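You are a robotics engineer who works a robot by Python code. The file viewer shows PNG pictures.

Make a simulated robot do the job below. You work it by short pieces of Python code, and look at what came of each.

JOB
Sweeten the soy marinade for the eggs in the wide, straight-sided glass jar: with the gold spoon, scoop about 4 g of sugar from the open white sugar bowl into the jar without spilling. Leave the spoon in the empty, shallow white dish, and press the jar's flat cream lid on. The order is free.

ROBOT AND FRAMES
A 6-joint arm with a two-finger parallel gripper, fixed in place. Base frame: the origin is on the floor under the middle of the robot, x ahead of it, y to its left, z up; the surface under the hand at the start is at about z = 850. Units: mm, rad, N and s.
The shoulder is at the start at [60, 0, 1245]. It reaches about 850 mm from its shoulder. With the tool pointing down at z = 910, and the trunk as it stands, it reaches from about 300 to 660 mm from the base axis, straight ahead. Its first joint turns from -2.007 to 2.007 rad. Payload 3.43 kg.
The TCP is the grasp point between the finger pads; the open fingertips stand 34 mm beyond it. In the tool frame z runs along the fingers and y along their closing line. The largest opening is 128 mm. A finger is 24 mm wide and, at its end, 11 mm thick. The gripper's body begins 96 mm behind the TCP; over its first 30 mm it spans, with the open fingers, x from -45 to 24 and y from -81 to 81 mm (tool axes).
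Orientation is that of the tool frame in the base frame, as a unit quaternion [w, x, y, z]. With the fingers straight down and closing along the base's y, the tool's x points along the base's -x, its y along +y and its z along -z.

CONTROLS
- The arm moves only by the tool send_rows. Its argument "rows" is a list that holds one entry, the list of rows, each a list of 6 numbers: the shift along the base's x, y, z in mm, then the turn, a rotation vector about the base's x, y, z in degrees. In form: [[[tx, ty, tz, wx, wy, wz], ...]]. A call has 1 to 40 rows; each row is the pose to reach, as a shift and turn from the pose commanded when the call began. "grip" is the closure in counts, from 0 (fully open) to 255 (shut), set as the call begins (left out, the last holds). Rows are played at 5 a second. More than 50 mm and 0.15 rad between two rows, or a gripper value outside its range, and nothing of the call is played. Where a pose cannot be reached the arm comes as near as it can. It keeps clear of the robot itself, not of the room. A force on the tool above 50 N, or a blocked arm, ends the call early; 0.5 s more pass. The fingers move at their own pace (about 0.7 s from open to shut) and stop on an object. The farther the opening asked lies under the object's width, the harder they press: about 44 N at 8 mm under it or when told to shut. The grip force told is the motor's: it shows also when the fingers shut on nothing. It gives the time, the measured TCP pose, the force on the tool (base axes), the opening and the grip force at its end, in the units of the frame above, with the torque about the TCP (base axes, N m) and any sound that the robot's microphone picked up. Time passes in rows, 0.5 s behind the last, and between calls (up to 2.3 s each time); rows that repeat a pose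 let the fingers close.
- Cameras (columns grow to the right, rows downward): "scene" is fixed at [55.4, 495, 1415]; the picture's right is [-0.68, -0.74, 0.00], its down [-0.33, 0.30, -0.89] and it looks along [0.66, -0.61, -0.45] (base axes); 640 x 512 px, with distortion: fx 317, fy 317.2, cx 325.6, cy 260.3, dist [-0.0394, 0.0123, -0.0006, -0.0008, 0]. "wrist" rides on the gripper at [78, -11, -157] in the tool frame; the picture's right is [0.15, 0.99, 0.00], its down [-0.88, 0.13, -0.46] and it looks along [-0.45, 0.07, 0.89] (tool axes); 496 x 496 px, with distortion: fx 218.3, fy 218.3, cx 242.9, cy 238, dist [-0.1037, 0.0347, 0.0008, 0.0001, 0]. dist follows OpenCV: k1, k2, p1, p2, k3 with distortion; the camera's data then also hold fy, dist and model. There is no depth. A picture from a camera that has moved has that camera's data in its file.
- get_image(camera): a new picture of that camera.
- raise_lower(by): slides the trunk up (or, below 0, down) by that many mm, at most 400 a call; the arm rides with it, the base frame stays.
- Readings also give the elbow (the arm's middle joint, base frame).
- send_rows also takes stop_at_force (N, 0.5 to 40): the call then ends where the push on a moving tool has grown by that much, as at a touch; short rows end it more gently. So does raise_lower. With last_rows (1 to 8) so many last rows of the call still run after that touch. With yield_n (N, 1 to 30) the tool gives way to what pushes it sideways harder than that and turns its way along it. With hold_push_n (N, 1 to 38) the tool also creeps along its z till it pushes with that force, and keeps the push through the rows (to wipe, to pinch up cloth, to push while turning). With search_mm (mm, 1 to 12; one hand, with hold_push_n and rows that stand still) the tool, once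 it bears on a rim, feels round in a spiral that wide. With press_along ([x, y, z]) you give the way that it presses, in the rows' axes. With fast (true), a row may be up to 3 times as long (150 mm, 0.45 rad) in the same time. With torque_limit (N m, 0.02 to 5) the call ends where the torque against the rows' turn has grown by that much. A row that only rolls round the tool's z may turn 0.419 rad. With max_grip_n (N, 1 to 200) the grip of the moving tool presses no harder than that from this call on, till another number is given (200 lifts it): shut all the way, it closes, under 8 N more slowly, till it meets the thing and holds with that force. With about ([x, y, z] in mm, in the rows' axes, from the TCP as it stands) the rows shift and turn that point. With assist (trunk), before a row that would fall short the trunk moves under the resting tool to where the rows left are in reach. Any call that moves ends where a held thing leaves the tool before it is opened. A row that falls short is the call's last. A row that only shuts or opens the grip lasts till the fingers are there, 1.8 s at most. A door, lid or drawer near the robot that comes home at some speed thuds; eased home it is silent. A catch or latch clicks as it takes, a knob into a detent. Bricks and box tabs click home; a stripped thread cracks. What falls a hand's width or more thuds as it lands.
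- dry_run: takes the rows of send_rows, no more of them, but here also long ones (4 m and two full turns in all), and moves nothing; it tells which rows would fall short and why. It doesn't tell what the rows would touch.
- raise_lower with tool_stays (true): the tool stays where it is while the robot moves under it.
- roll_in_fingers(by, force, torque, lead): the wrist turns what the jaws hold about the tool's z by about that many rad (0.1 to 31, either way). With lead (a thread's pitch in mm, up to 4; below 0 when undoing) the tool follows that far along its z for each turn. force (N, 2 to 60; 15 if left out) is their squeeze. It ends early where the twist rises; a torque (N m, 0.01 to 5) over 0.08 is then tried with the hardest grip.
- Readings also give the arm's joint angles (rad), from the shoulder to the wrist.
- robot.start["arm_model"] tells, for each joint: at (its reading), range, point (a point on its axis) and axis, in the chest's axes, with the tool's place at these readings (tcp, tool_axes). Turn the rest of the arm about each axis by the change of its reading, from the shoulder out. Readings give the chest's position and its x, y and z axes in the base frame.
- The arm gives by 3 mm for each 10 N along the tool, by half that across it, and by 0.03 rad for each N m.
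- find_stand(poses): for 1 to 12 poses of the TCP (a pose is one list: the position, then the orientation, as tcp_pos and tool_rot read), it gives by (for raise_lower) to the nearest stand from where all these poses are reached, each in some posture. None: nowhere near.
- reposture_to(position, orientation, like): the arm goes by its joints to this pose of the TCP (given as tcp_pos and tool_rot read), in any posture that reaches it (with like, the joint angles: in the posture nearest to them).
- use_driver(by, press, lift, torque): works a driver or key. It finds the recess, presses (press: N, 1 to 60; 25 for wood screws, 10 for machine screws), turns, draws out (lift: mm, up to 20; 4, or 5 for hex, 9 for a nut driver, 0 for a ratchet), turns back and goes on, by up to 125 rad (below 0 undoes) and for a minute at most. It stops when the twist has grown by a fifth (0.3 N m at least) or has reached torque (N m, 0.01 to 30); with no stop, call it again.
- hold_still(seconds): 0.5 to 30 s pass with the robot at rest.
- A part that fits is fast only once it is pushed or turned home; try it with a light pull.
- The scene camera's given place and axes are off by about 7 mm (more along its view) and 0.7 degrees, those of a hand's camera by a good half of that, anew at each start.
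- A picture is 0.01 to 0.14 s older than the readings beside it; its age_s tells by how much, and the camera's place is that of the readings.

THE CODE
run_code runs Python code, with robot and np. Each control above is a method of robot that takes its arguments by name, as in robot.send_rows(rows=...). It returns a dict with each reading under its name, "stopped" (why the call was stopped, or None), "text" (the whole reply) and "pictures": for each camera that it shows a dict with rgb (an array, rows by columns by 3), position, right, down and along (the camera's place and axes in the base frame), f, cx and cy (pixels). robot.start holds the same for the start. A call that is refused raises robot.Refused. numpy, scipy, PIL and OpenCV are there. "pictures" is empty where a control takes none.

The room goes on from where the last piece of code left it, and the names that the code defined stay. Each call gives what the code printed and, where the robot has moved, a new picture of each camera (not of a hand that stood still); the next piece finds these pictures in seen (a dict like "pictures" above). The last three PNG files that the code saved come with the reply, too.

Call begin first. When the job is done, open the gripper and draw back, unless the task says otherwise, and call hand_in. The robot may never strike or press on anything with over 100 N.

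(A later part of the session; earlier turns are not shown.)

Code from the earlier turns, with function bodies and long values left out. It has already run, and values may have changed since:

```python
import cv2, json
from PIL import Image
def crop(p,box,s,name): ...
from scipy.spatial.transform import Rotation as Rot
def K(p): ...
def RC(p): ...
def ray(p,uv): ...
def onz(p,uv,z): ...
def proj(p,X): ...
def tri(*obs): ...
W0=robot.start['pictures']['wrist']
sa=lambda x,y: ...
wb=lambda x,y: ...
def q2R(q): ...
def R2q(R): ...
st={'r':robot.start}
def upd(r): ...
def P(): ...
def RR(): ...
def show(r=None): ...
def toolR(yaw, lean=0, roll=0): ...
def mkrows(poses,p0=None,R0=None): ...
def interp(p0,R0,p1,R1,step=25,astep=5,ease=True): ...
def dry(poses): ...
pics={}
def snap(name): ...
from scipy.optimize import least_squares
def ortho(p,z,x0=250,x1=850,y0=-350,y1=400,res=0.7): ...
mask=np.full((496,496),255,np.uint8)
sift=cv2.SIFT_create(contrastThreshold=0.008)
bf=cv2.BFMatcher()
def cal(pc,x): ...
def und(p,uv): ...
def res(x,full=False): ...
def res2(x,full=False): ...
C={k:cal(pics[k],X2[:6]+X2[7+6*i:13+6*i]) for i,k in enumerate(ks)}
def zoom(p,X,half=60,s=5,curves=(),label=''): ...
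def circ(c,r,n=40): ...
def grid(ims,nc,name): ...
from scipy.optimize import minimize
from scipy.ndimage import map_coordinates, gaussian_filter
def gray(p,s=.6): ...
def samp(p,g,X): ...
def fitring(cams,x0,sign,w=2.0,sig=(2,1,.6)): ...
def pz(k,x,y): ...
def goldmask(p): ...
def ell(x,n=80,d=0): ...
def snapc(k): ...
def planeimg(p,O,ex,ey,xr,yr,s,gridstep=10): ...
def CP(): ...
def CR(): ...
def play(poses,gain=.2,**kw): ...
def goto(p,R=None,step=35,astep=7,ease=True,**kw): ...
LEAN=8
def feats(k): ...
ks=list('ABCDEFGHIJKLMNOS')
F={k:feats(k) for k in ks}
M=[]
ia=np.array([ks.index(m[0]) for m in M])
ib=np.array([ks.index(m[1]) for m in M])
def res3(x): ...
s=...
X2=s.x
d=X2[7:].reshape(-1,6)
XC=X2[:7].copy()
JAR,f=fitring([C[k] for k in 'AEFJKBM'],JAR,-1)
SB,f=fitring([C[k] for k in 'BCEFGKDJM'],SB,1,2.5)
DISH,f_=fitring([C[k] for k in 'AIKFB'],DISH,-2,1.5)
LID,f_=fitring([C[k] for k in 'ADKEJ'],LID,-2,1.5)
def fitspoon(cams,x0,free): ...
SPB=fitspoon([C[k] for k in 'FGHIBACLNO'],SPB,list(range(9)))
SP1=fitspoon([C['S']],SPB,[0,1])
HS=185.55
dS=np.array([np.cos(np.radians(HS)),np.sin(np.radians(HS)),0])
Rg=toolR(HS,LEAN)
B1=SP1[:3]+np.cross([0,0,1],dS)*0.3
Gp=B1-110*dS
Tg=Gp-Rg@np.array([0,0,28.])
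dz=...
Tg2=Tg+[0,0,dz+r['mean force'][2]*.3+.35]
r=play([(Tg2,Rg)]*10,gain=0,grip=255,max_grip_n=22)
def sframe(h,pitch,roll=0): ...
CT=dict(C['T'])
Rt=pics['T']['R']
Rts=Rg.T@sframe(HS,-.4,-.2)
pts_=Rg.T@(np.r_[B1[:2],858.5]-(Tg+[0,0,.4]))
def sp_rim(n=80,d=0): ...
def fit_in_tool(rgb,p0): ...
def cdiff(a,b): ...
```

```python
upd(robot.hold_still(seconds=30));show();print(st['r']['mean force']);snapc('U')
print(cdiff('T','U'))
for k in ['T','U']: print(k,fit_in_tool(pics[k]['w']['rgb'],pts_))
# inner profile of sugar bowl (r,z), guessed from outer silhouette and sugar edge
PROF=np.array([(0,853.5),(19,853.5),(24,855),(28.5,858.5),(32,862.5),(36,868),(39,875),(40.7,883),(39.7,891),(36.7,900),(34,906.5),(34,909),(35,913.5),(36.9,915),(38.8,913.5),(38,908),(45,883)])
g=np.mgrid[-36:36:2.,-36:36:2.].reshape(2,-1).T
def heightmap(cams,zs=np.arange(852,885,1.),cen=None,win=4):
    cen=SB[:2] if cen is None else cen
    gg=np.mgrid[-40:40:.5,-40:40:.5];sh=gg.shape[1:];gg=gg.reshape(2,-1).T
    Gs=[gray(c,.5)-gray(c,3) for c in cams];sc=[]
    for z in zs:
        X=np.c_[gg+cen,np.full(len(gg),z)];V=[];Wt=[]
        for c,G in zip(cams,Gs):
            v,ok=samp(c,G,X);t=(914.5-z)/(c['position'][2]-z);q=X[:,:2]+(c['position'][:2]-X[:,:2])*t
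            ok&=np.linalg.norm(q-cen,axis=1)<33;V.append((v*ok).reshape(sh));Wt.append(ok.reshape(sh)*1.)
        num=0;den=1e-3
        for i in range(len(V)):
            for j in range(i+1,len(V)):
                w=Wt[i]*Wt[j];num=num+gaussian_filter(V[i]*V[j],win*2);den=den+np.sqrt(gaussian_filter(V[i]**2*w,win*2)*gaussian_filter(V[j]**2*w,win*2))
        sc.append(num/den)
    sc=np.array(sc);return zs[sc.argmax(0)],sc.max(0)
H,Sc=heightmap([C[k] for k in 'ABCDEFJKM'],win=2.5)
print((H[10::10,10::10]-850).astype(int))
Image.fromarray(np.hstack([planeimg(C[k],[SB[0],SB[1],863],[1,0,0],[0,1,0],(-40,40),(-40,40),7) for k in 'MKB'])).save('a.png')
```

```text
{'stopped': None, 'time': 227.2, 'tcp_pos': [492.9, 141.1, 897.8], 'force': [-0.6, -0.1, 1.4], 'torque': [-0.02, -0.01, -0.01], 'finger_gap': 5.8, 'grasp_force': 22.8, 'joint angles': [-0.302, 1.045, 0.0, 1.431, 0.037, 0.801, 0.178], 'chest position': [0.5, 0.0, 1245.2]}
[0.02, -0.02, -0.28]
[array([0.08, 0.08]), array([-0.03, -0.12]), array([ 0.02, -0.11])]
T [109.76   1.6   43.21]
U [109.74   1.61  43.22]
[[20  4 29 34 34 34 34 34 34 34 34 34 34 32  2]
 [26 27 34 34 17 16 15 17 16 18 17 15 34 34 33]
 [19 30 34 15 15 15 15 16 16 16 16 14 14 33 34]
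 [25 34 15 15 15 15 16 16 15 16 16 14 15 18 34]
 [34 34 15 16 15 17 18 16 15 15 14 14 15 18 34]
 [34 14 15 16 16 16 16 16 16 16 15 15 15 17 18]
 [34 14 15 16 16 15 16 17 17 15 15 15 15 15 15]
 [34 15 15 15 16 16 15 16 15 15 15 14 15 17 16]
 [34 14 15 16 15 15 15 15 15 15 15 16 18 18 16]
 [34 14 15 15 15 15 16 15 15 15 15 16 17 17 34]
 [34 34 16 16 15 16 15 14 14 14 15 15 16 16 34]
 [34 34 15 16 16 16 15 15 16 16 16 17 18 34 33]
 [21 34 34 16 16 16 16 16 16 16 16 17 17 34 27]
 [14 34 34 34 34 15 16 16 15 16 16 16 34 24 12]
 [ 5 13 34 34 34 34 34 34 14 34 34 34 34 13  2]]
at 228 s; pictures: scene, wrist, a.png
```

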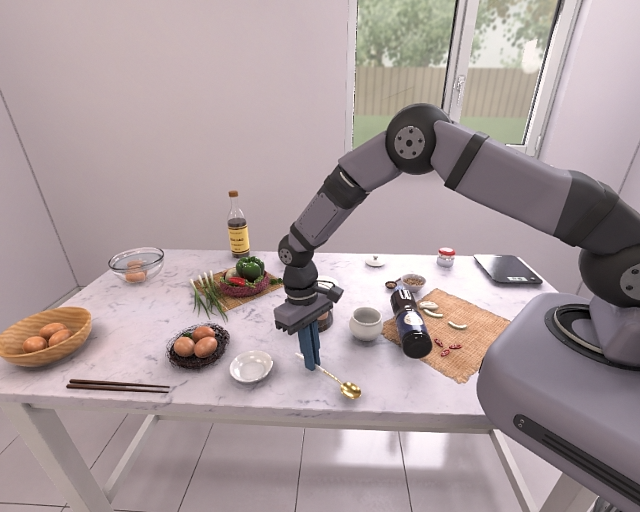

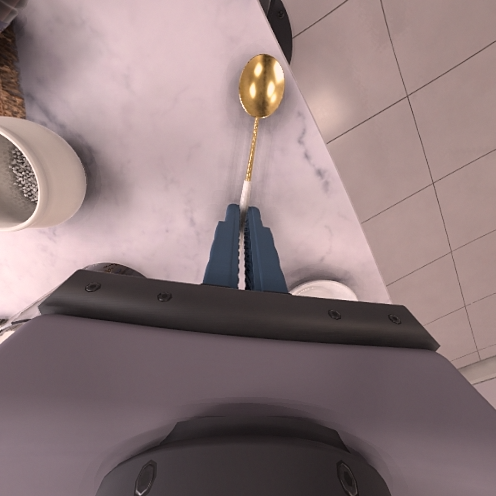

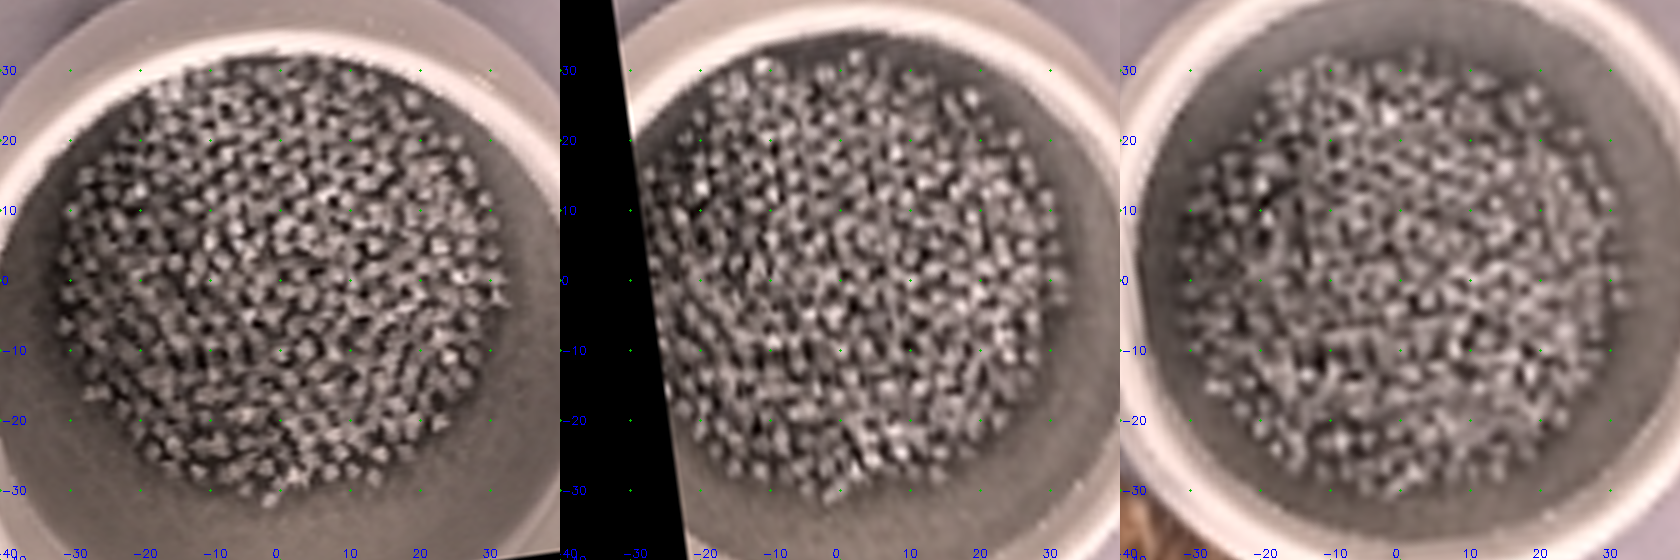

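```python
PTS=np.array([109.8,1.2,42.4]);TIP=np.array([23.4,0,0])
def spose(X,h,p,roll=0,pt=TIP):
    Rs=sframe(h,p,roll);Rt=Rs@Rts.T
    return np.array(X,float)-Rs@pt-Rt@PTS,Rt
PROF=np.array([(0,854),(20,854),(25,857),(29,861),(32,865),(35.5,870),(38.5,876),(40.5,884),(39.7,891),(36.7,900),(34,906.5),(34,909),(35,913.5),(36.9,915),(38.8,913.5),(38,908),(45,883),(39,866),(27,850),(0,850)],float)
cont=(PROF*100).astype('f4').reshape(-1,1,2)
rr,zz=np.meshgrid(np.arange(0,80,.25),np.arange(845,960,.25),indexing='ij')
def mksdf(PROF):
    poly=np.vstack([[(-5,PROF[0,1])],PROF,[(-5,850)]]).astype('f4').reshape(-1,1,2)
    return np.array([-cv2.pointPolygonTest(poly,(float(a),float(b)),True) for a,b in zip(rr.ravel(),zz.ravel())]).reshape(rr.shape)
SDF=mksdf(PROF)
def sdf(X): return map_coordinates(SDF,[np.hypot(X[:,0],X[:,1])/.25,(X[:,2]-845)/.25],order=1,mode='nearest')
SBW=np.vstack([np.c_[23.4*q*np.cos(t),18.1*q*np.sin(t),np.full(len(t),-8.6*(1-q**2.4))] for q in (1,.95,.85,.7,.5,.25) for t in [np.linspace(0,2*np.pi,48)]])
ss=np.arange(-24,-100,-1.);SH=np.c_[ss,0*ss,np.interp(-ss,[24,40,55,76,120],[-.3,3,3.3,2,-1.5])];SHr=np.interp(-ss,[24,50,75.4,75.5,110],[1.4,1.7,2.3,3.5,4.7])
def clr(r,z,p):
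    R=sframe(0,p);o=np.array([r,0,z])-R@TIP
    return sdf(SBW@R.T+o).min(),(sdf(SH@R.T+o)-SHr).min()
def minp(r,z,m=2.5):
    for p in np.arange(85,-3,-.25):
        if clr(r,z,p)[1]<m and p<80: return p+.25
    return -2
for r,z in [(-14,855.5),(-8,855.5),(0,855.5),(8,855.5),(16,855.5),(20,856),(24,858.5),(28,862),(31,866),(34,870.5),(37,876.5),(39,884),(38.2,891),(35,900),(32,906),(30,912),(28,920)]:
    p=minp(r,z);print(r,z,p,np.round(clr(r,z,p),1))
HD=270
def bpose(r,z,p,h=None,lat=0,roll=0):
    h=HD if h is None else h;d=np.array([np.cos(np.radians(h)),np.sin(np.radians(h))])
    return spose(np.r_[SB[:2]+r*d+lat*np.array([-d[1],d[0]]),z],h,p,roll)
r=dry([bpose(10,960,0),bpose(0,950,40),bpose(-5,930,72),bpose(-12,856,72),bpose(20,856,48),bpose(38,884,25),bpose(28,925,0)])
print(r.keys())
for h in (255,270,285):
    print(h);dry([spose([625,24,975],h,0,pt=np.zeros(3)),spose([625,24,950],h,20,pt=np.zeros(3)),spose([625,24,935],h,45,pt=np.zeros(3)),spose([625,24,935],h,70,pt=np.zeros(3))])
```

```text
-14 855.5 72.0 [1.5 2.6]
-8 855.5 66.0 [1.5 2.5]
0 855.5 60.0 [1.5 2.8]
8 855.5 54.25 [1.5 2.5]
16 855.5 49.5 [1.5 2.6]
20 856 47.25 [1.7 2.7]
24 858.5 44.0 [1.8 2.7]
28 862 40.5 [1.4 2.9]
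31 866 37.0 [1.4 2.8]
34 870.5 33.25 [1.5 2.7]
37 876.5 28.75 [1.6 2.8]
39 884 23.25 [1.5 2.6]
38.2 891 18.5 [1.4 2.5]
35 900 12.75 [1.6 2.7]
32 906 8.5 [2.1 2.8]
30 912 3.5 [4.6 2.6]
28 920 -2 [9.6 4.2]
every row is in reach
dict_keys(['stopped', 'text', 'every row is in reach', 'pictures'])
255
would fall short: row 1, 2 (row 1: the arm is stretched; short by 33.0 mm and 0.209 rad; another posture of the arm reaches the last pose; with assist the robot looks for a place from which the rows are in reach)
270
every row is in reach
285
would fall short: row 4 (row 4: the arm is stretched; short by 37.0 mm and 0.349 rad; no clear posture reaches the last pose from here; it does with the tool turned by [0.07, -0.227, -0.471] rad about the base axes; with assist the robot looks for a place from which the rows are in reach)
at 228 s; pictures: scene, wrist
```

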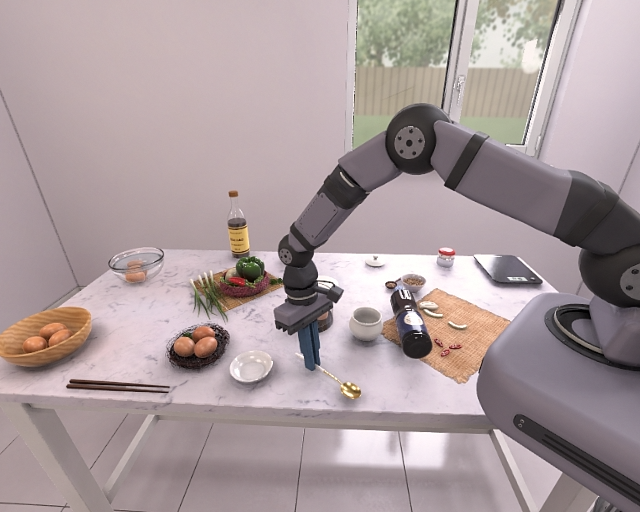

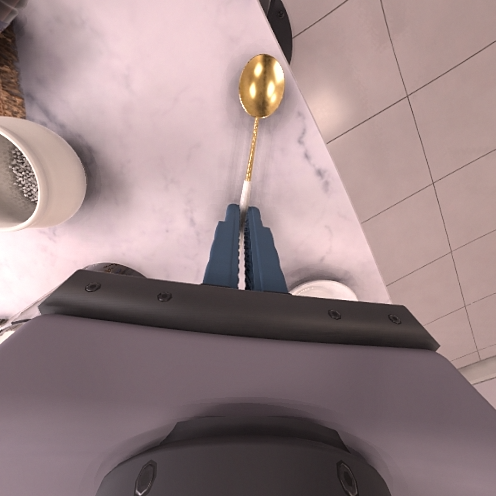

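```python
def sp_now(pt=TIP,meas=False):
    p,R=(P(),RR()) if meas else (CP(),CR())
    Rs=R@Rts;return p+R@PTS+Rs@pt,Rot.from_matrix(Rs).as_euler('ZYX',degrees=True)
def spath(wps,step=4,astep=3,pt=TIP,ease=True):
    # wps: list of (x,y,z,h,p,roll), starts from the commanded pose
    X,e=sp_now(pt);W=np.array([np.r_[X,e]]+[np.array(w,float) for w in wps])
    W[0,3]=W[1,3]+(W[0,3]-W[1,3]+180)%360-180
    d=np.diff(W,axis=0);L=np.r_[0,np.cumsum(np.maximum(np.linalg.norm(d[:,:3],axis=1)/step,np.linalg.norm(d[:,3:],axis=1)/astep)+1e-6)]
    T=L[-1];ramp=min(4,T) if ease else 0;n=max(1,int(np.ceil(T+ramp)))
    v=np.array([min(1,(i+.5)/ramp,(n-i-.5)/ramp) if ramp else 1 for i in range(n)]);s=np.cumsum(v)/v.sum()*T
    out=[]
    for si in s:
        w=np.array([np.interp(si,L,W[:,j]) for j in range(6)]);out.append(spose(w[:3],w[3],w[4],w[5],pt))
    return out
def bw(r,z,p,lat=0,roll=0,h=None):
    h=HD if h is None else h;d=np.array([np.cos(np.radians(h)),np.sin(np.radians(h))])
    return np.r_[SB[:2]+r*d+lat*np.array([-d[1],d[0]]),z,h,p,roll]
goto(CP()+[0,-10,80],step=20)
goto(*bpose(23,960,0),step=20,astep=5);show();snapc('V')
play(spath([bw(5,935,40),bw(-6,922,68)],step=8,astep=4));show();snapc('W')
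def sp_curves(k):
    p,R=pics[k]['p'],pics[k]['R'];Rs=R@Rts;o=p+R@PTS
    return [sp_rim(24)@Rs.T+o,SH[::8]@Rs.T+o]
grid([zoom(C[k],[491,-45,915],70,5,[circ(SB,SB[3])]+sp_curves(k),k) for k in 'VW']+[zoom(pics[k]['s'],[491,-45,935],50,7,[circ(SB,SB[3],20)]+sp_curves(k),k) for k in 'VW'],2,'a.png')
```

```text
{'stopped': None, 'time': 235.3, 'tcp_pos': [491.5, 69.4, 988.5], 'force': [0.8, -0.2, -0.4], 'torque': [0.05, -0.02, 0.01], 'finger_gap': 5.8, 'grasp_force': 22.9, 'joint angles': [-0.236, 0.716, 0.0, 1.728, -0.195, 0.735, -1.189], 'chest position': [0.7, -0.1, 1245.2]}
{'stopped': None, 'time': 240.5, 'tcp_pos': [492.5, -12.7, 1059.9], 'force': [0.2, -1.0, -0.8], 'torque': [0.04, 0.0, 0.01], 'finger_gap': 5.8, 'grasp_force': 22.9, 'joint angles': [0.49, 0.956, 0.0, 1.461, 0.881, 1.471, -2.515], 'chest position': [0.7, -0.1, 1245.2]}
at 241 s; pictures: scene, wrist, a.png
```

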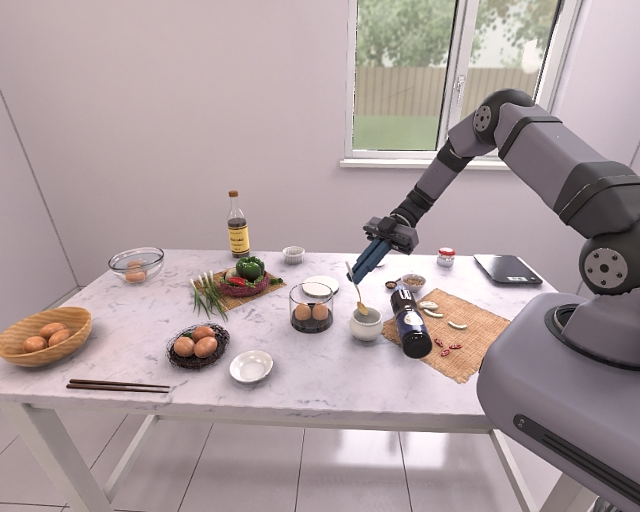

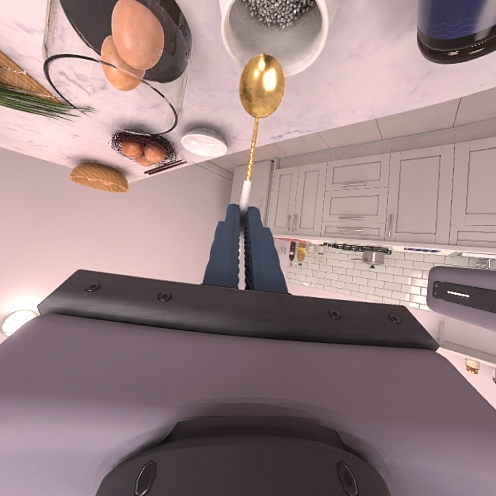

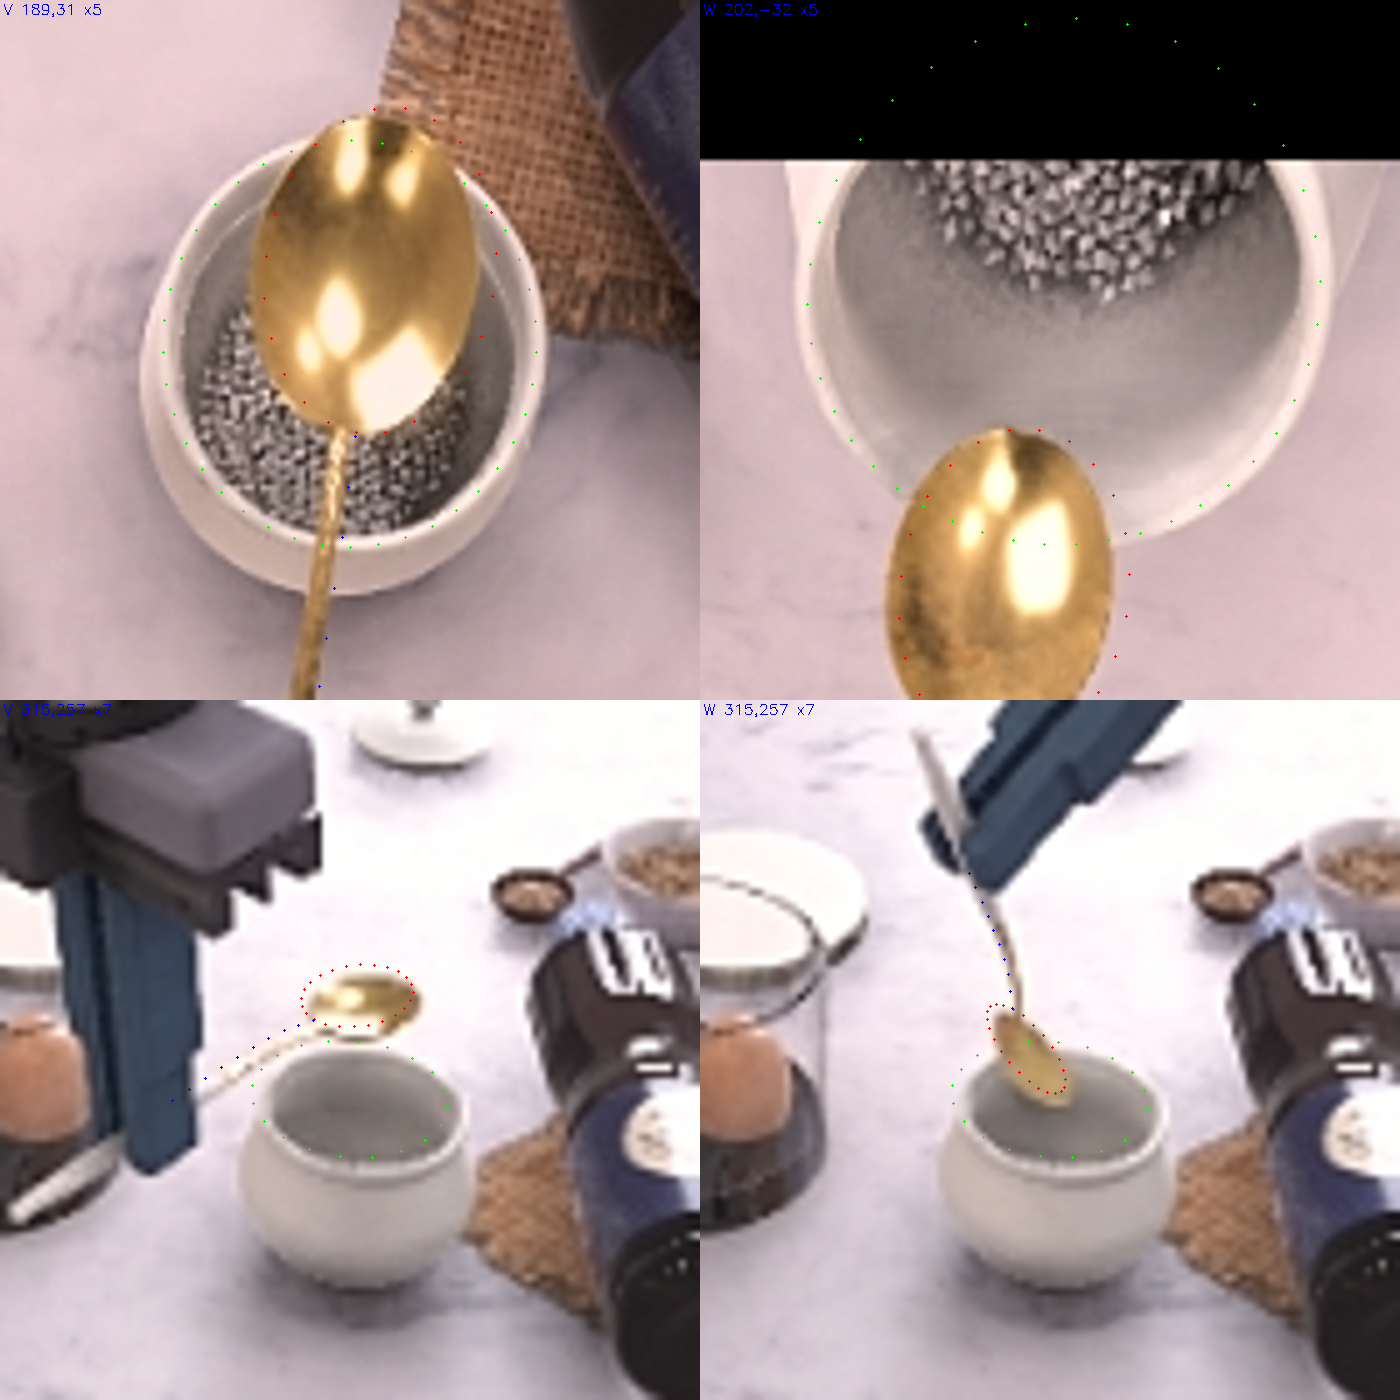

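```python
cp=np.array([pics[k]['R'].T@(pics[k]['w']['position']-pics[k]['p']) for k in pics]);cr=Rot.from_matrix([pics[k]['R'].T@RC(pics[k]['w']) for k in pics])
print(cp.mean(0),cp.std(0),np.degrees((cr*cr.mean().inv()).as_rotvec().std(0)))
CT['position']=cp.mean(0)+XC[:3];Rm=Rot.from_rotvec(XC[3:6]).as_matrix()@cr.mean().as_matrix();CT['right'],CT['down'],CT['along']=Rm.T
for k in ['O2','Q','R','T','V','W']: print(k,fit_in_tool(pics[k]['w']['rgb'],pts_))
L=np.array(st['log']);print(L.mean(0),L.std(0))
```

```text
[  77.23  -11.17 -156.44] [0.64 0.98 0.95] [0.07 0.06 0.09]
O2 [109.43   0.59  41.51]
Q [109.32   0.79  41.72]
R [109.35   0.77  41.84]
T [108.9    0.55  43.07]
V [107.99   0.43  42.13]
W [108.66   0.29  43.1 ]
[-0.19 -0.02 -0.47 -0.08 -0.02  0.04] [0.48 0.75 0.69 0.06 0.06 0.12]
at 241 s; pictures: none, as the robot has not moved
```

```python
PTS=np.array([108.8,.4,42.4])
play(spath([bw(-4,895,70),bw(-10,870,71)],step=5));show();snapc('X')
def still(n=7):
    return play([(CP(),CR())]*n,gain=0)['mean force']
print('free',still(10))
for z in (864,860,858,857,856,855,854,853):
    play(spath([bw(-10,z,71)],step=1.5,ease=False),gain=0.1);f=still(8);print(z,sp_now(meas=True),f)
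    if f[2]>.5: break
show();snapc('Y')
grid([zoom(C[k],[491,-45,900],70,5,[circ(SB,SB[3])]+sp_curves(k),k) for k in 'XY']+[zoom(pics[k]['s'],[491,-45,915],50,7,[],k) for k in 'XY'],2,'a.png')
```

```text
{'stopped': None, 'time': 244.2, 'tcp_pos': [491.5, -16.7, 1007.8], 'force': [-0.6, -0.3, -0.8], 'torque': [0.0, -0.02, 0.0], 'finger_gap': 5.8, 'grasp_force': 23.2, 'joint angles': [0.511, 1.131, 0.0, 1.363, 0.904, 1.48, -2.587], 'chest position': [0.7, -0.2, 1245.2]}
free [-0.1, 0.09, -0.42]
864 (array([490.85, -34.18, 863.95]), array([-89.84,  71.18,   0.01])) [0.04, -0.04, 0.03]
860 (array([490.43, -35.35, 860.38]), array([-89.49,  71.07,   0.36])) [0.19, -0.3, 1.88]
{'stopped': None, 'time': 253.2, 'tcp_pos': [490.4, -17.1, 998.8], 'force': [0.2, -0.5, 1.7], 'torque': [-0.06, 0.0, 0.0], 'finger_gap': 5.8, 'grasp_force': 23.2, 'joint angles': [0.511, 1.154, 0.0, 1.353, 0.904, 1.471, -2.595], 'chest position': [0.3, 0.0, 1245.2]}
at 255 s; pictures: scene, wrist, a.png
```

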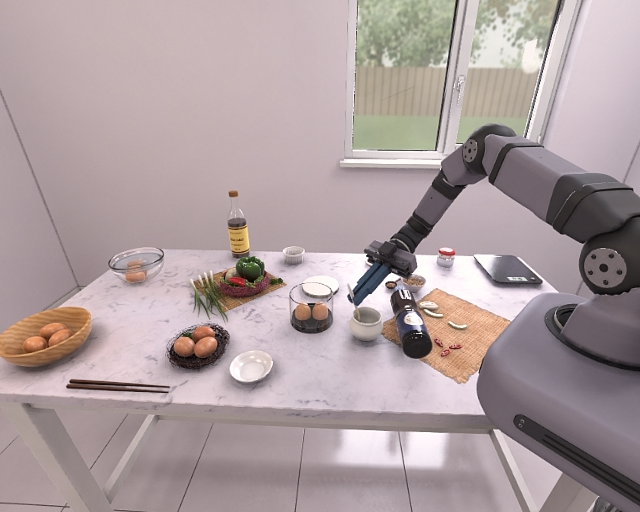

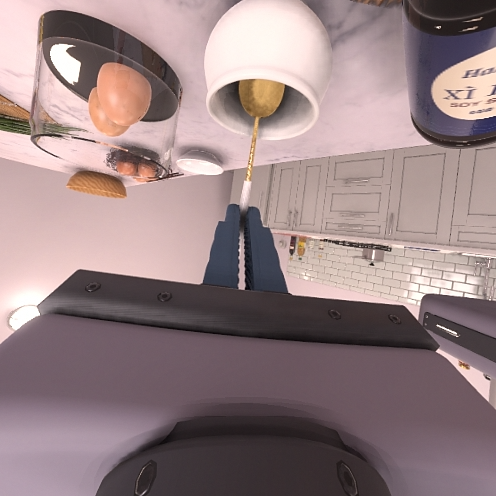

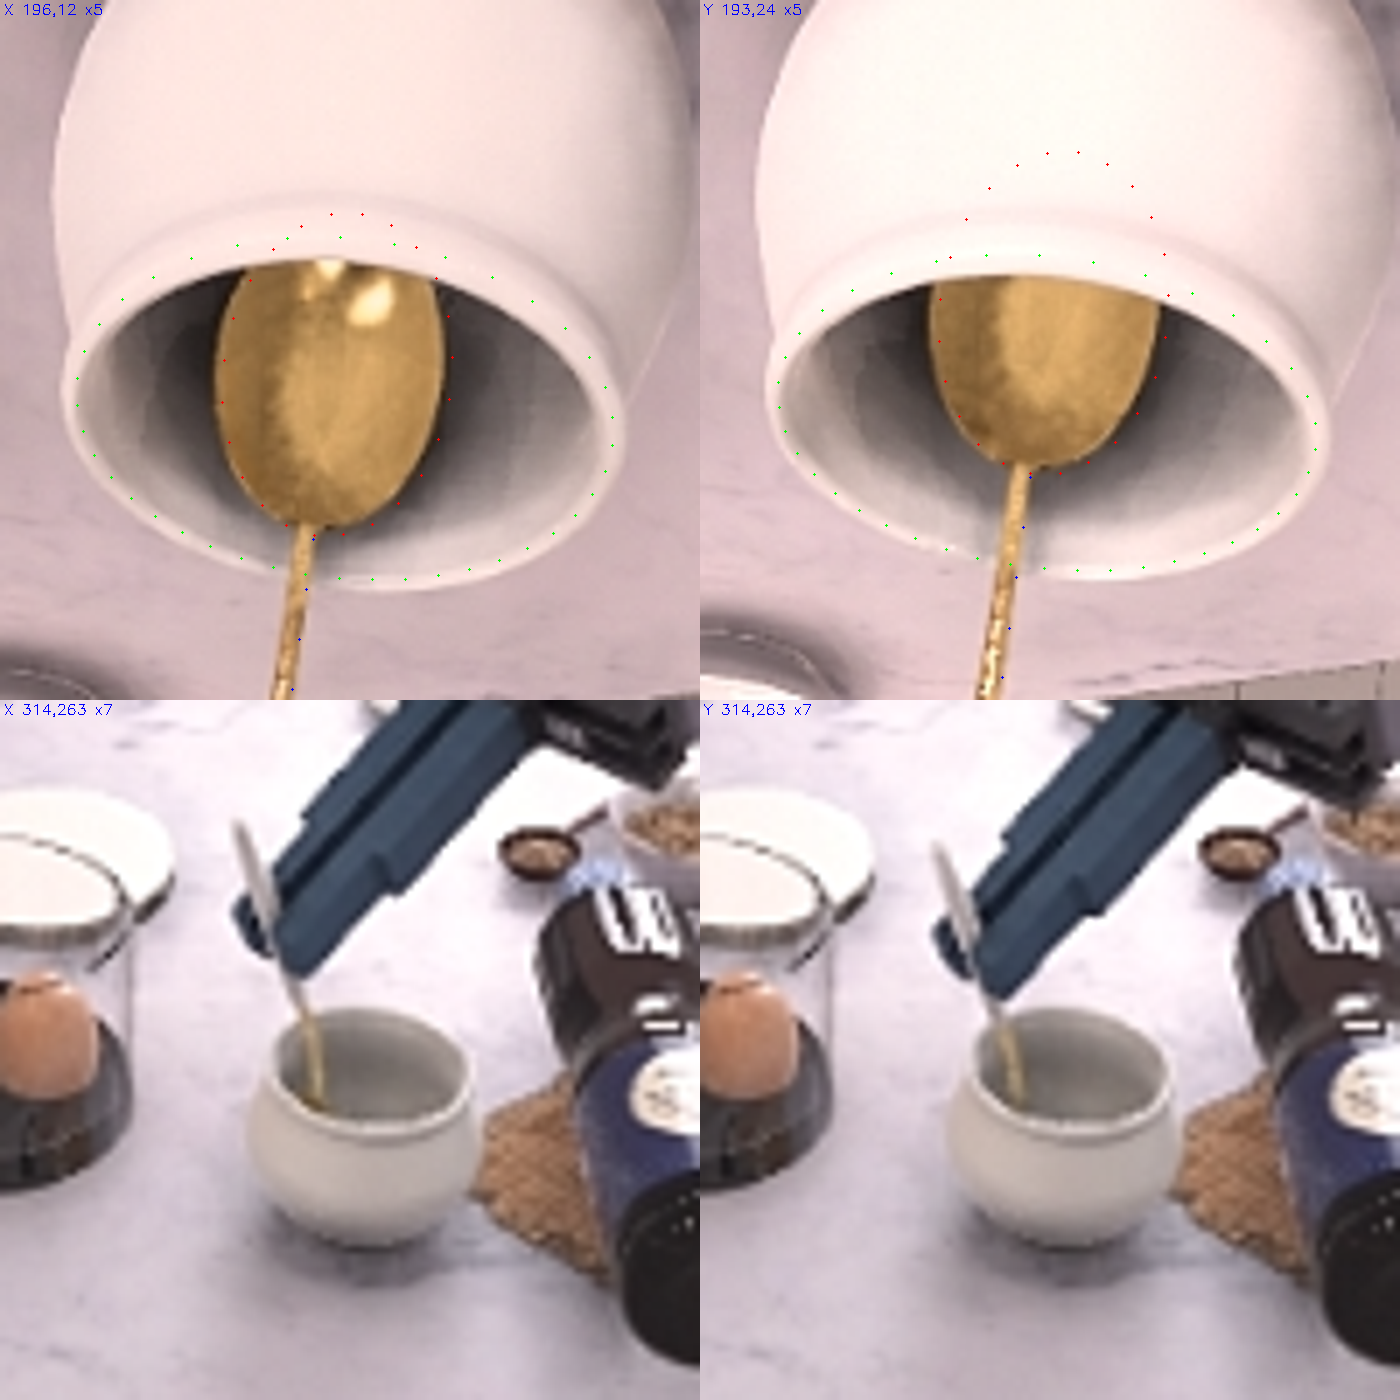

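```python
print(still(8))
def wig(r,z,p,n=2,a=2.5):
    w=[]
    for i in range(n): w+=[bw(r+a,z,p),bw(r,z,p,lat=a),bw(r-a*.5,z,p),bw(r,z,p,lat=-a)]
    w.append(bw(r,z,p));play(spath(w,step=2.5,ease=False),gain=.1)
play(spath([bw(-9,861.5,71)],step=1.5,ease=False),gain=0.1);print(861.5,still(8))
for z in (861,860,859,858,857,856,855,854):
    wig(-9,z,71);f=still(8);print(z,sp_now(meas=True),f)
    if f[2]>1.2: break
show();snapc('Z')
grid([zoom(C[k],[491,-45,900],70,5,[circ(SB,SB[3])]+sp_curves(k),k) for k in 'YZ'],2,'a.png')
```

```text
[0.11, -0.22, 1.53]
861.5 [-0.13, -0.15, 0.54]
861 (array([490.15, -36.48, 860.65]), array([-89.84,  71.18,   0.01])) [0.07, -0.22, 0.1]
860 (array([490.38, -37.26, 860.28]), array([-90.11,  70.78,   0.04])) [-0.16, -0.25, 0.52]
859 (array([490.78, -37.56, 859.88]), array([-90.11,  70.78,   0.04])) [-0.03, -0.06, 0.16]
858 (array([490.78, -36.86, 858.68]), array([-90.11,  70.78,   0.04])) [0.08, -0.1, -0.04]
857 (array([491.66, -36.42, 856.72]), array([-90.3 ,  70.96,  -0.09])) [-0.19, -0.02, -0.01]
856 (array([491.16, -36.32, 856.32]), array([-90.3 ,  70.96,  -0.09])) [-0.23, -0.02, 0.51]
855 (array([490.94, -36.36, 853.88]), array([-90.18,  70.78,   0.2 ])) [-0.03, -0.18, 0.08]
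854 (array([490.98, -35.52, 853.61]), array([-90.1 ,  71.  ,   0.04])) [0.15, 0.0, -0.15]
{'stopped': None, 'time': 299.5, 'tcp_pos': [491.3, -17.1, 992.0], 'force': [0.5, 0.1, 0.0], 'torque': [-0.01, 0.0, -0.02], 'finger_gap': 5.8, 'grasp_force': 22.8, 'joint angles': [0.513, 1.166, 0.0, 1.349, 0.906, 1.461, -2.601], 'chest position': [0.5, 0.0, 1245.2]}
at 300 s; pictures: scene, wrist, a.png
```

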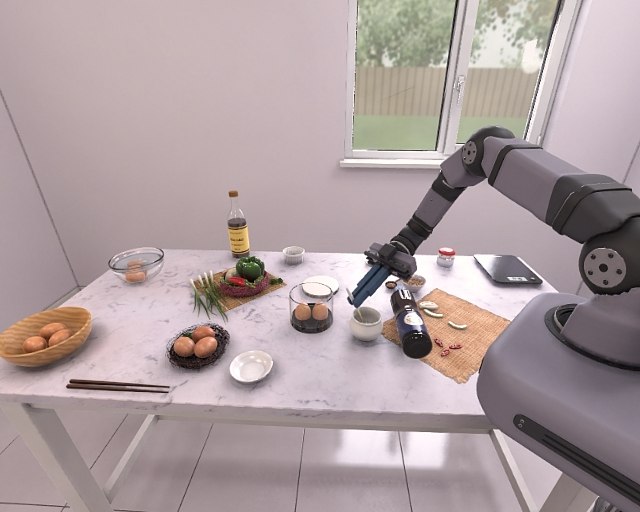

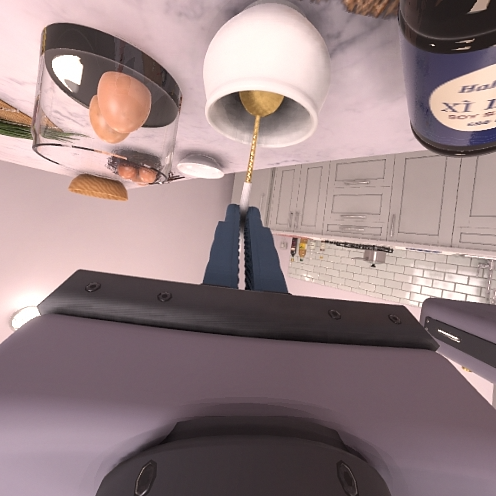

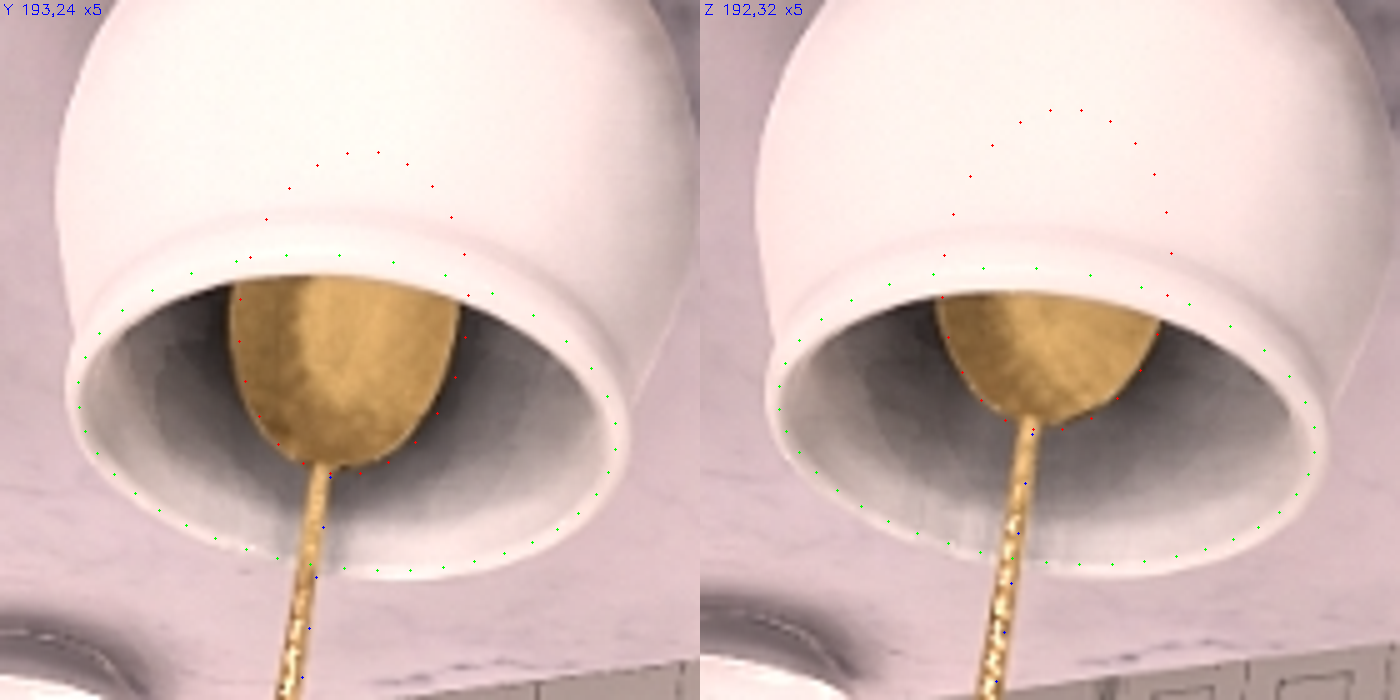

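```python
Image.fromarray(np.hstack([cv2.resize(C[k]['rgb'][80:230,225:295],None,fx=6,fy=6,interpolation=cv2.INTER_CUBIC) for k in 'WXYZ'])).save('a.png')
Image.fromarray(np.hstack([cv2.resize(pics[k]['s']['rgb'][270:345,338:392],None,fx=10,fy=10,interpolation=cv2.INTER_CUBIC) for k in 'XYZ'])).save('b.png')
```

```text
at 300 s; pictures: a.png, b.png
```

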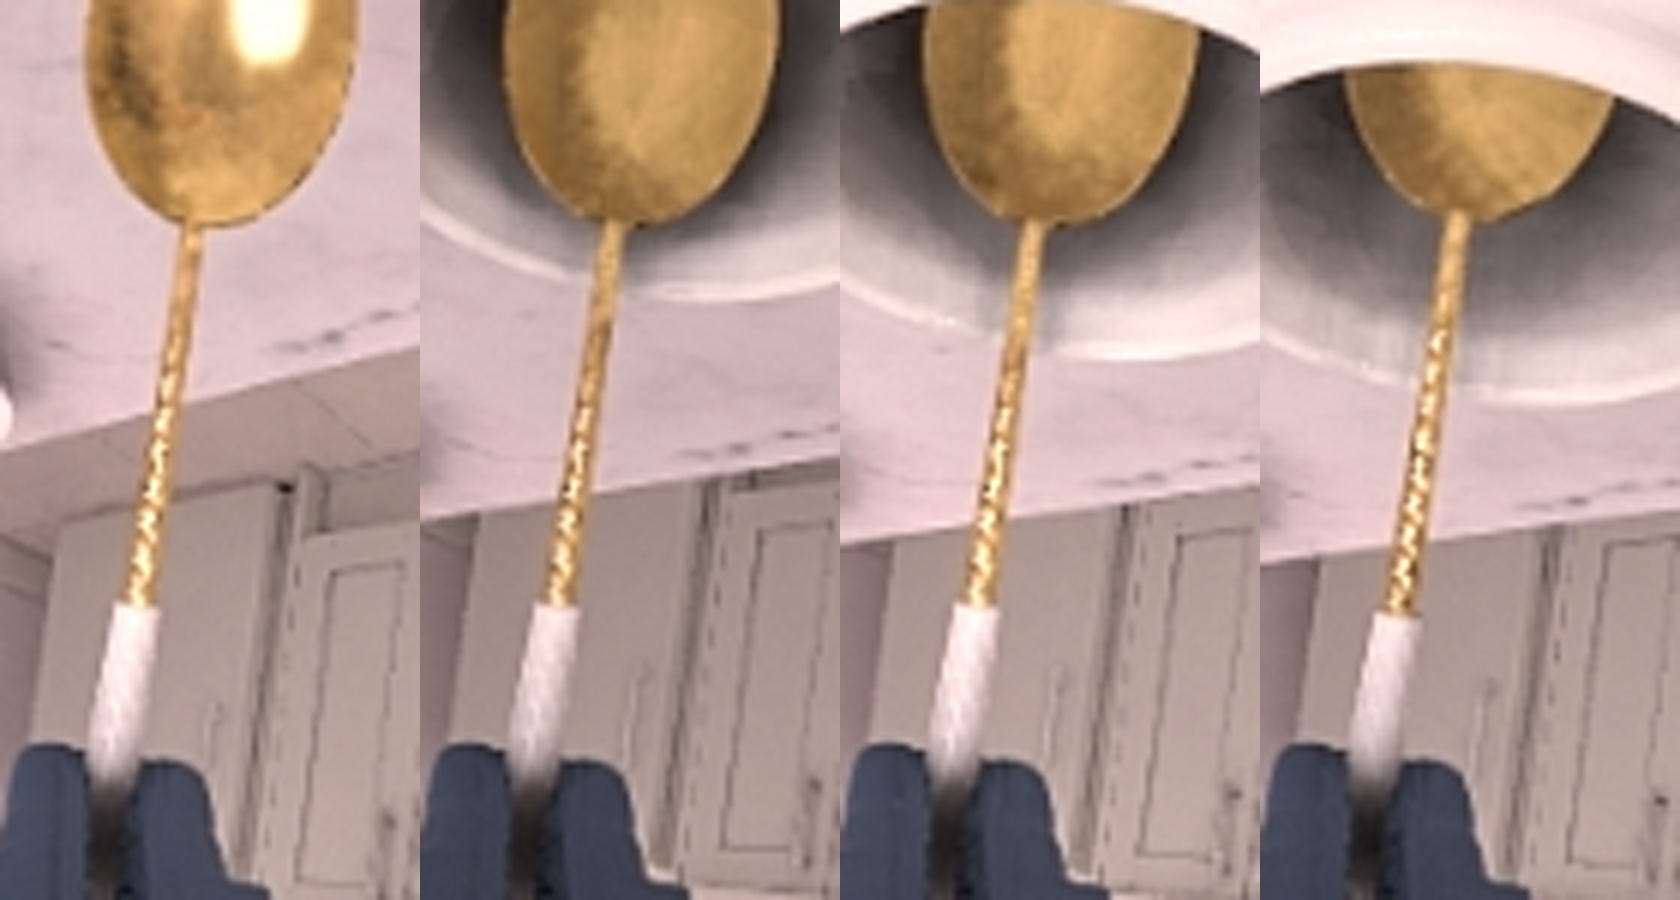

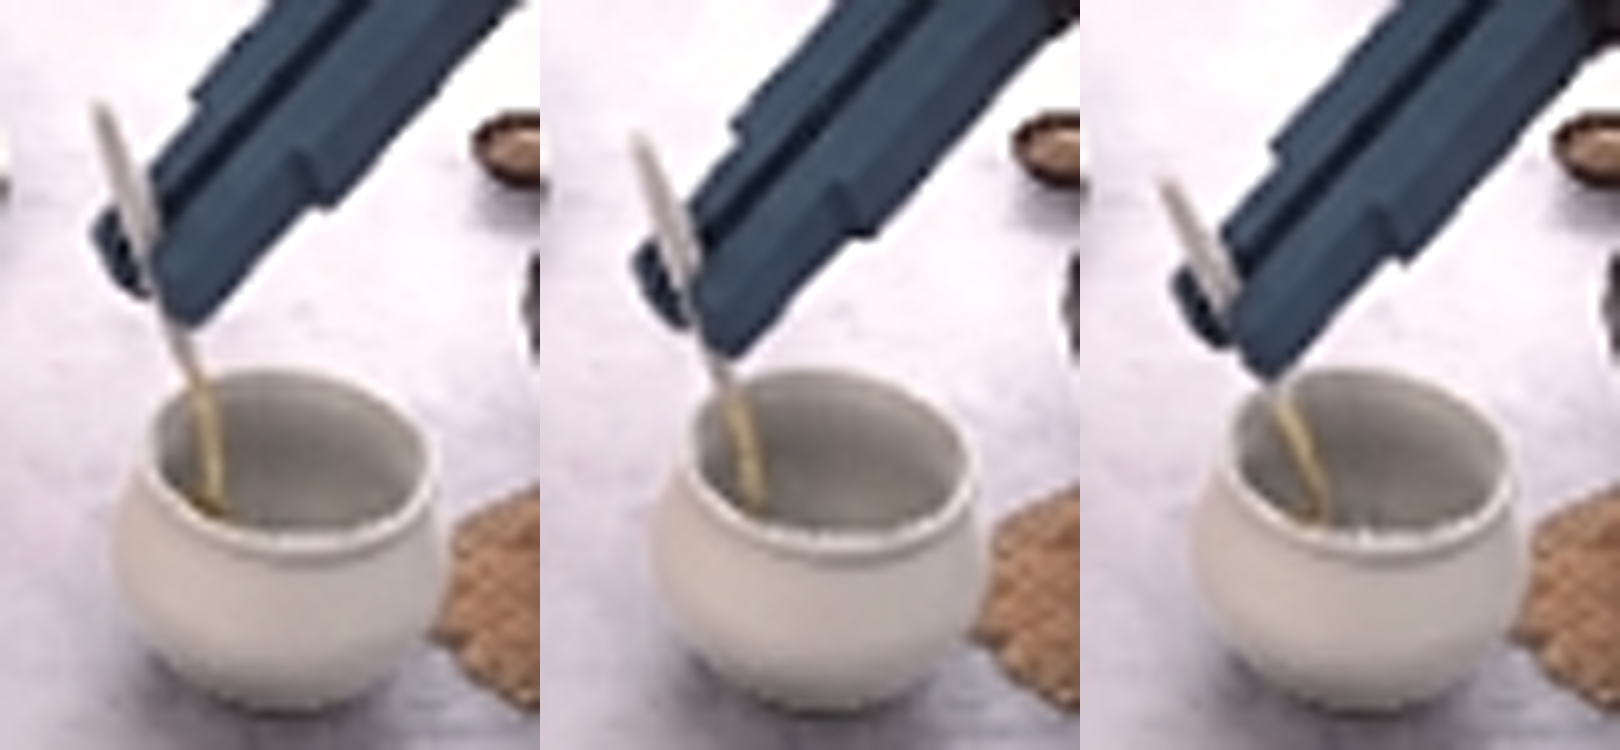

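```python
poseZ=(CP(),CR())
goto(CP()+[0,0,45],step=4);show();snapc('Z1')
goto(CP()+[0,0,22],step=4);show();snapc('Z2')
Rts0=Rts.copy();PTS0=PTS.copy();PIV=np.array([0,.4,28.])
def hand_model(x):
    # x: pivot deg (+ = tip up), slide along spoon, shift in tool z, side shift at bowl
    Rp=Rot.from_euler('y',x[0],degrees=True).as_matrix();R=Rp@Rts0
    return PIV+Rp@(PTS0-PIV)+R[:,0]*x[1]+[0,x[3],x[2]],R
def fit_hand(rgb,x0,sel=None,junc=None):
    c=dict(CT);c['rgb']=rgb;g=goldmask(c)
    def f(x):
        p,R=hand_model(x)
        a,_=samp(c,g,p+sp_rim(d=-.8)@R.T);b,_=samp(c,g,p+sp_rim(d=.8)@R.T);v=np.tanh((a-b)*2.5)
        if sel is not None: v=v*sel
        return -np.sum(v)+1.*x[2]**2
    best=None
    for d in (-4,0,4):
        x=np.array(x0,float)+[d,0,0,0]
        r=minimize(f,x,method='Nelder-Mead',options={'initial_simplex':np.vstack([x,x+np.eye(4)])})
        if best is None or r.fun<best.fun: best=r
    return best.x,best.fun
for k in ['R','T','V','W','Z1','Z2']: print(k,fit_hand(pics[k]['w']['rgb'],[8 if 'Z' in k else 0,0,0,0]))
def hand_view(k,x,s=6):
    c=dict(CT);c['rgb']=pics[k]['w']['rgb'];p,R=hand_model(x)
    return zoom(c,p-R[:,0]*15,75,s,[p+sp_rim(30)@R.T,p+np.array([[-75.5,0,2],[-50,0,3.3]])@R.T],k)
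grid([hand_view(k,fit_hand(pics[k]['w']['rgb'],[8,0,0,0])[0],5) for k in ['Z1','Z2']],2,'a.png')
```

```text
{'stopped': None, 'time': 303.9, 'tcp_pos': [491.0, -17.6, 1037.4], 'force': [-0.5, 0.0, -1.4], 'torque': [0.03, -0.02, 0.0], 'finger_gap': 5.8, 'grasp_force': 23.1, 'joint angles': [0.513, 1.045, 0.0, 1.415, 0.902, 1.494, -2.559], 'chest position': [0.5, 0.0, 1245.2]}
{'stopped': None, 'time': 306.4, 'tcp_pos': [491.2, -17.8, 1059.6], 'force': [0.2, -0.8, -0.8], 'torque': [0.02, -0.02, 0.0], 'finger_gap': 5.8, 'grasp_force': 23.3, 'joint angles': [0.513, 0.993, 0.0, 1.435, 0.901, 1.515, -2.532], 'chest position': [0.5, 0.0, 1245.2]}
R (array([0.43, 0.36, 0.01, 0.27]), np.float64(-33.84577177221107))
T (array([-1.08,  0.72, -0.02,  0.22]), np.float64(-35.592498236711705))
V (array([ 0.4 , -1.09, -0.01, -0.01]), np.float64(-26.89821188426444))
W (array([-0.9 ,  0.32,  0.04, -0.05]), np.float64(-40.24841852917643))
Z1 (array([ 5.93, -0.15,  0.01, -0.26]), np.float64(-33.587256791140234))
Z2 (array([ 5.32,  0.04,  0.03, -0.15]), np.float64(-35.99760794231519))
at 307 s; pictures: scene, wrist, a.png
```

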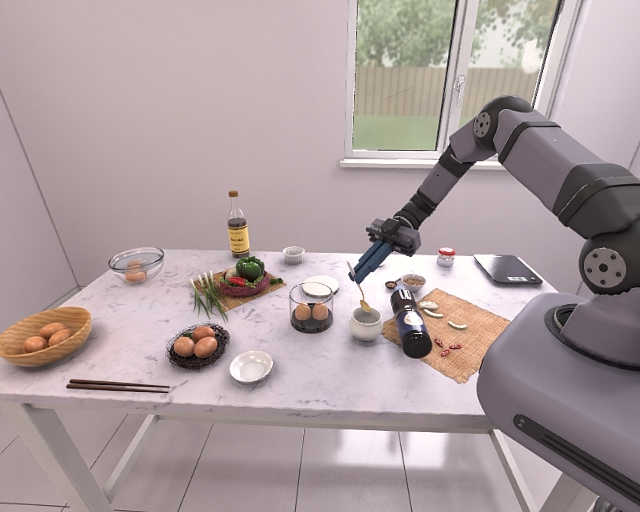

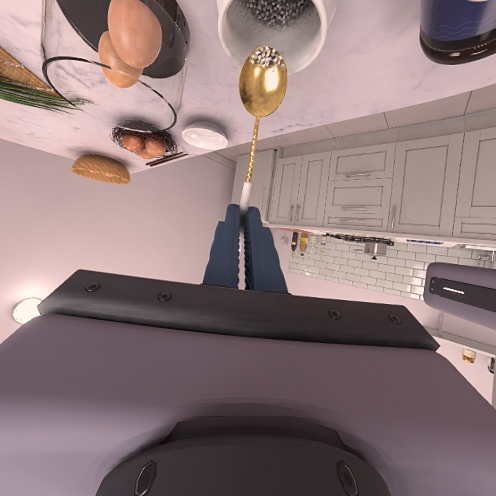

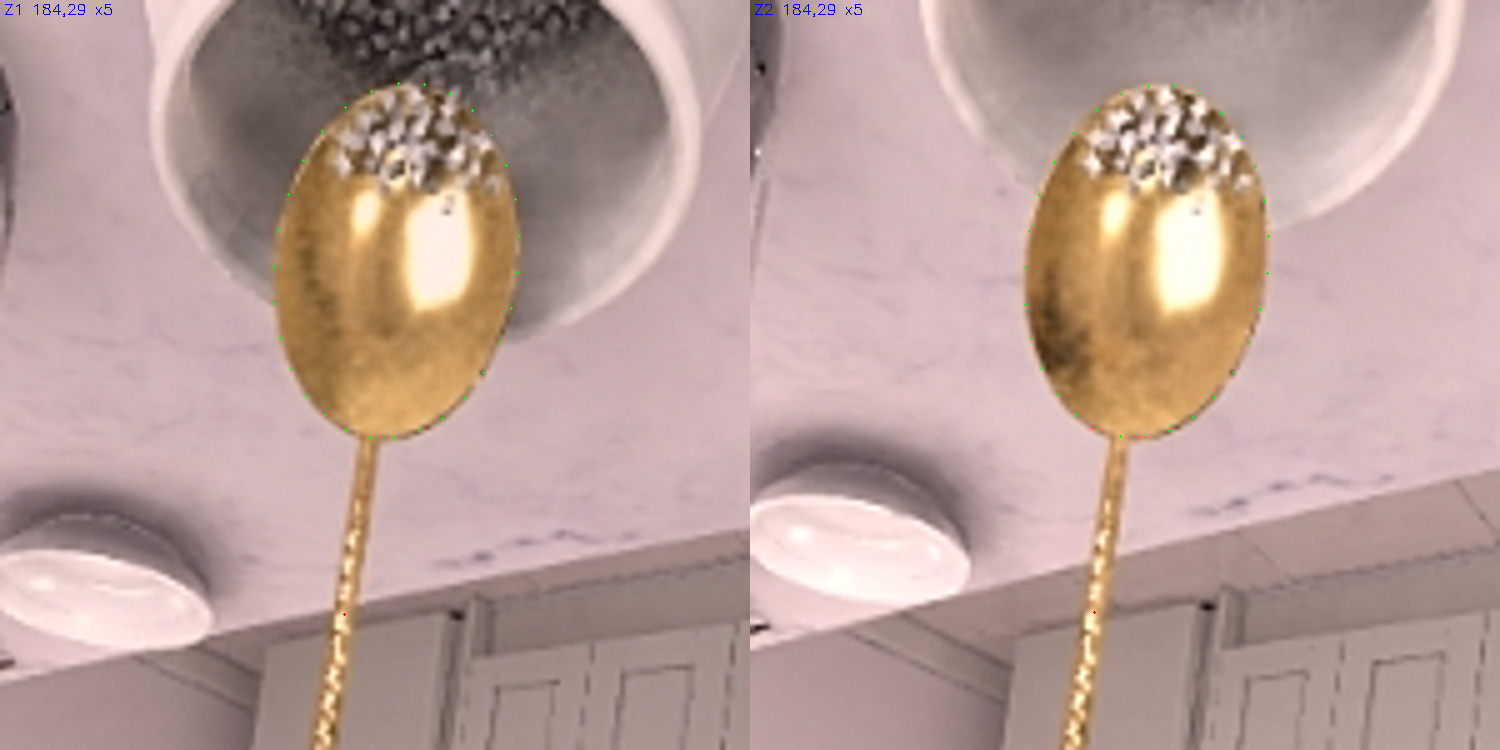

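```python
HX=np.array([5.9,0,0,0]);PTS,Rts=hand_model(HX)
p,R=poseZ;print('tip at Z',p+R@PTS+R@Rts@TIP)
def stage(wps,name,step=2,astep=2):
    play(spath(wps,step=step,astep=astep),gain=.1);f=still(6);snap(name);C[name]=cal(pics[name],XC)
    print(name,sp_now(meas=True),f,st['r']['finger_gap'])
stage([bw(-5,900,68),bw(-13,872,72)],'s0',step=5,astep=3)
stage([bw(-14,865,72),bw(-12,862,70),bw(-8,860.8,67)],'s1',step=1.5,astep=1.5)
stage([bw(0,860.6,59),bw(8,860.6,53)],'s2',step=1.5,astep=1.5)
stage([bw(16,860.6,48),bw(21,861,45)],'s3',step=1.5,astep=1.5)
def hv(k,s=5,half=70):
    c=dict(CT);c['rgb']=pics[k]['w']['rgb'];p,R=PTS,Rts
    cc=(circ(SB,SB[3])-pics[k]['p'])@pics[k]['R']
    return zoom(c,p-R[:,0]*8,half,s,[p+sp_rim(30)@R.T,cc],k)
grid([hv(k) for k in ['s0','s1','s2','s3']],2,'a.png')
```

```text
tip at Z [490.85 -48.85 859.1 ]
s0 (array([491.27, -31.62, 871.93]), array([-89.63,  72.12,   0.17])) [0.08, 0.05, -0.34] 5.8
s1 (array([491.14, -37.38, 860.42]), array([-89.94,  66.92,   0.04])) [0.05, -0.06, -0.1] 5.8
s2 (array([490.84, -51.52, 859.76]), array([-90.36,  53.16,  -0.19])) [0.23, -0.03, -0.24] 5.8
s3 (array([491.23, -65.66, 860.91]), array([-90.03,  45.03,   0.14])) [0.11, -0.11, -0.56] 5.8
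at 327 s; pictures: scene, wrist, a.png
```

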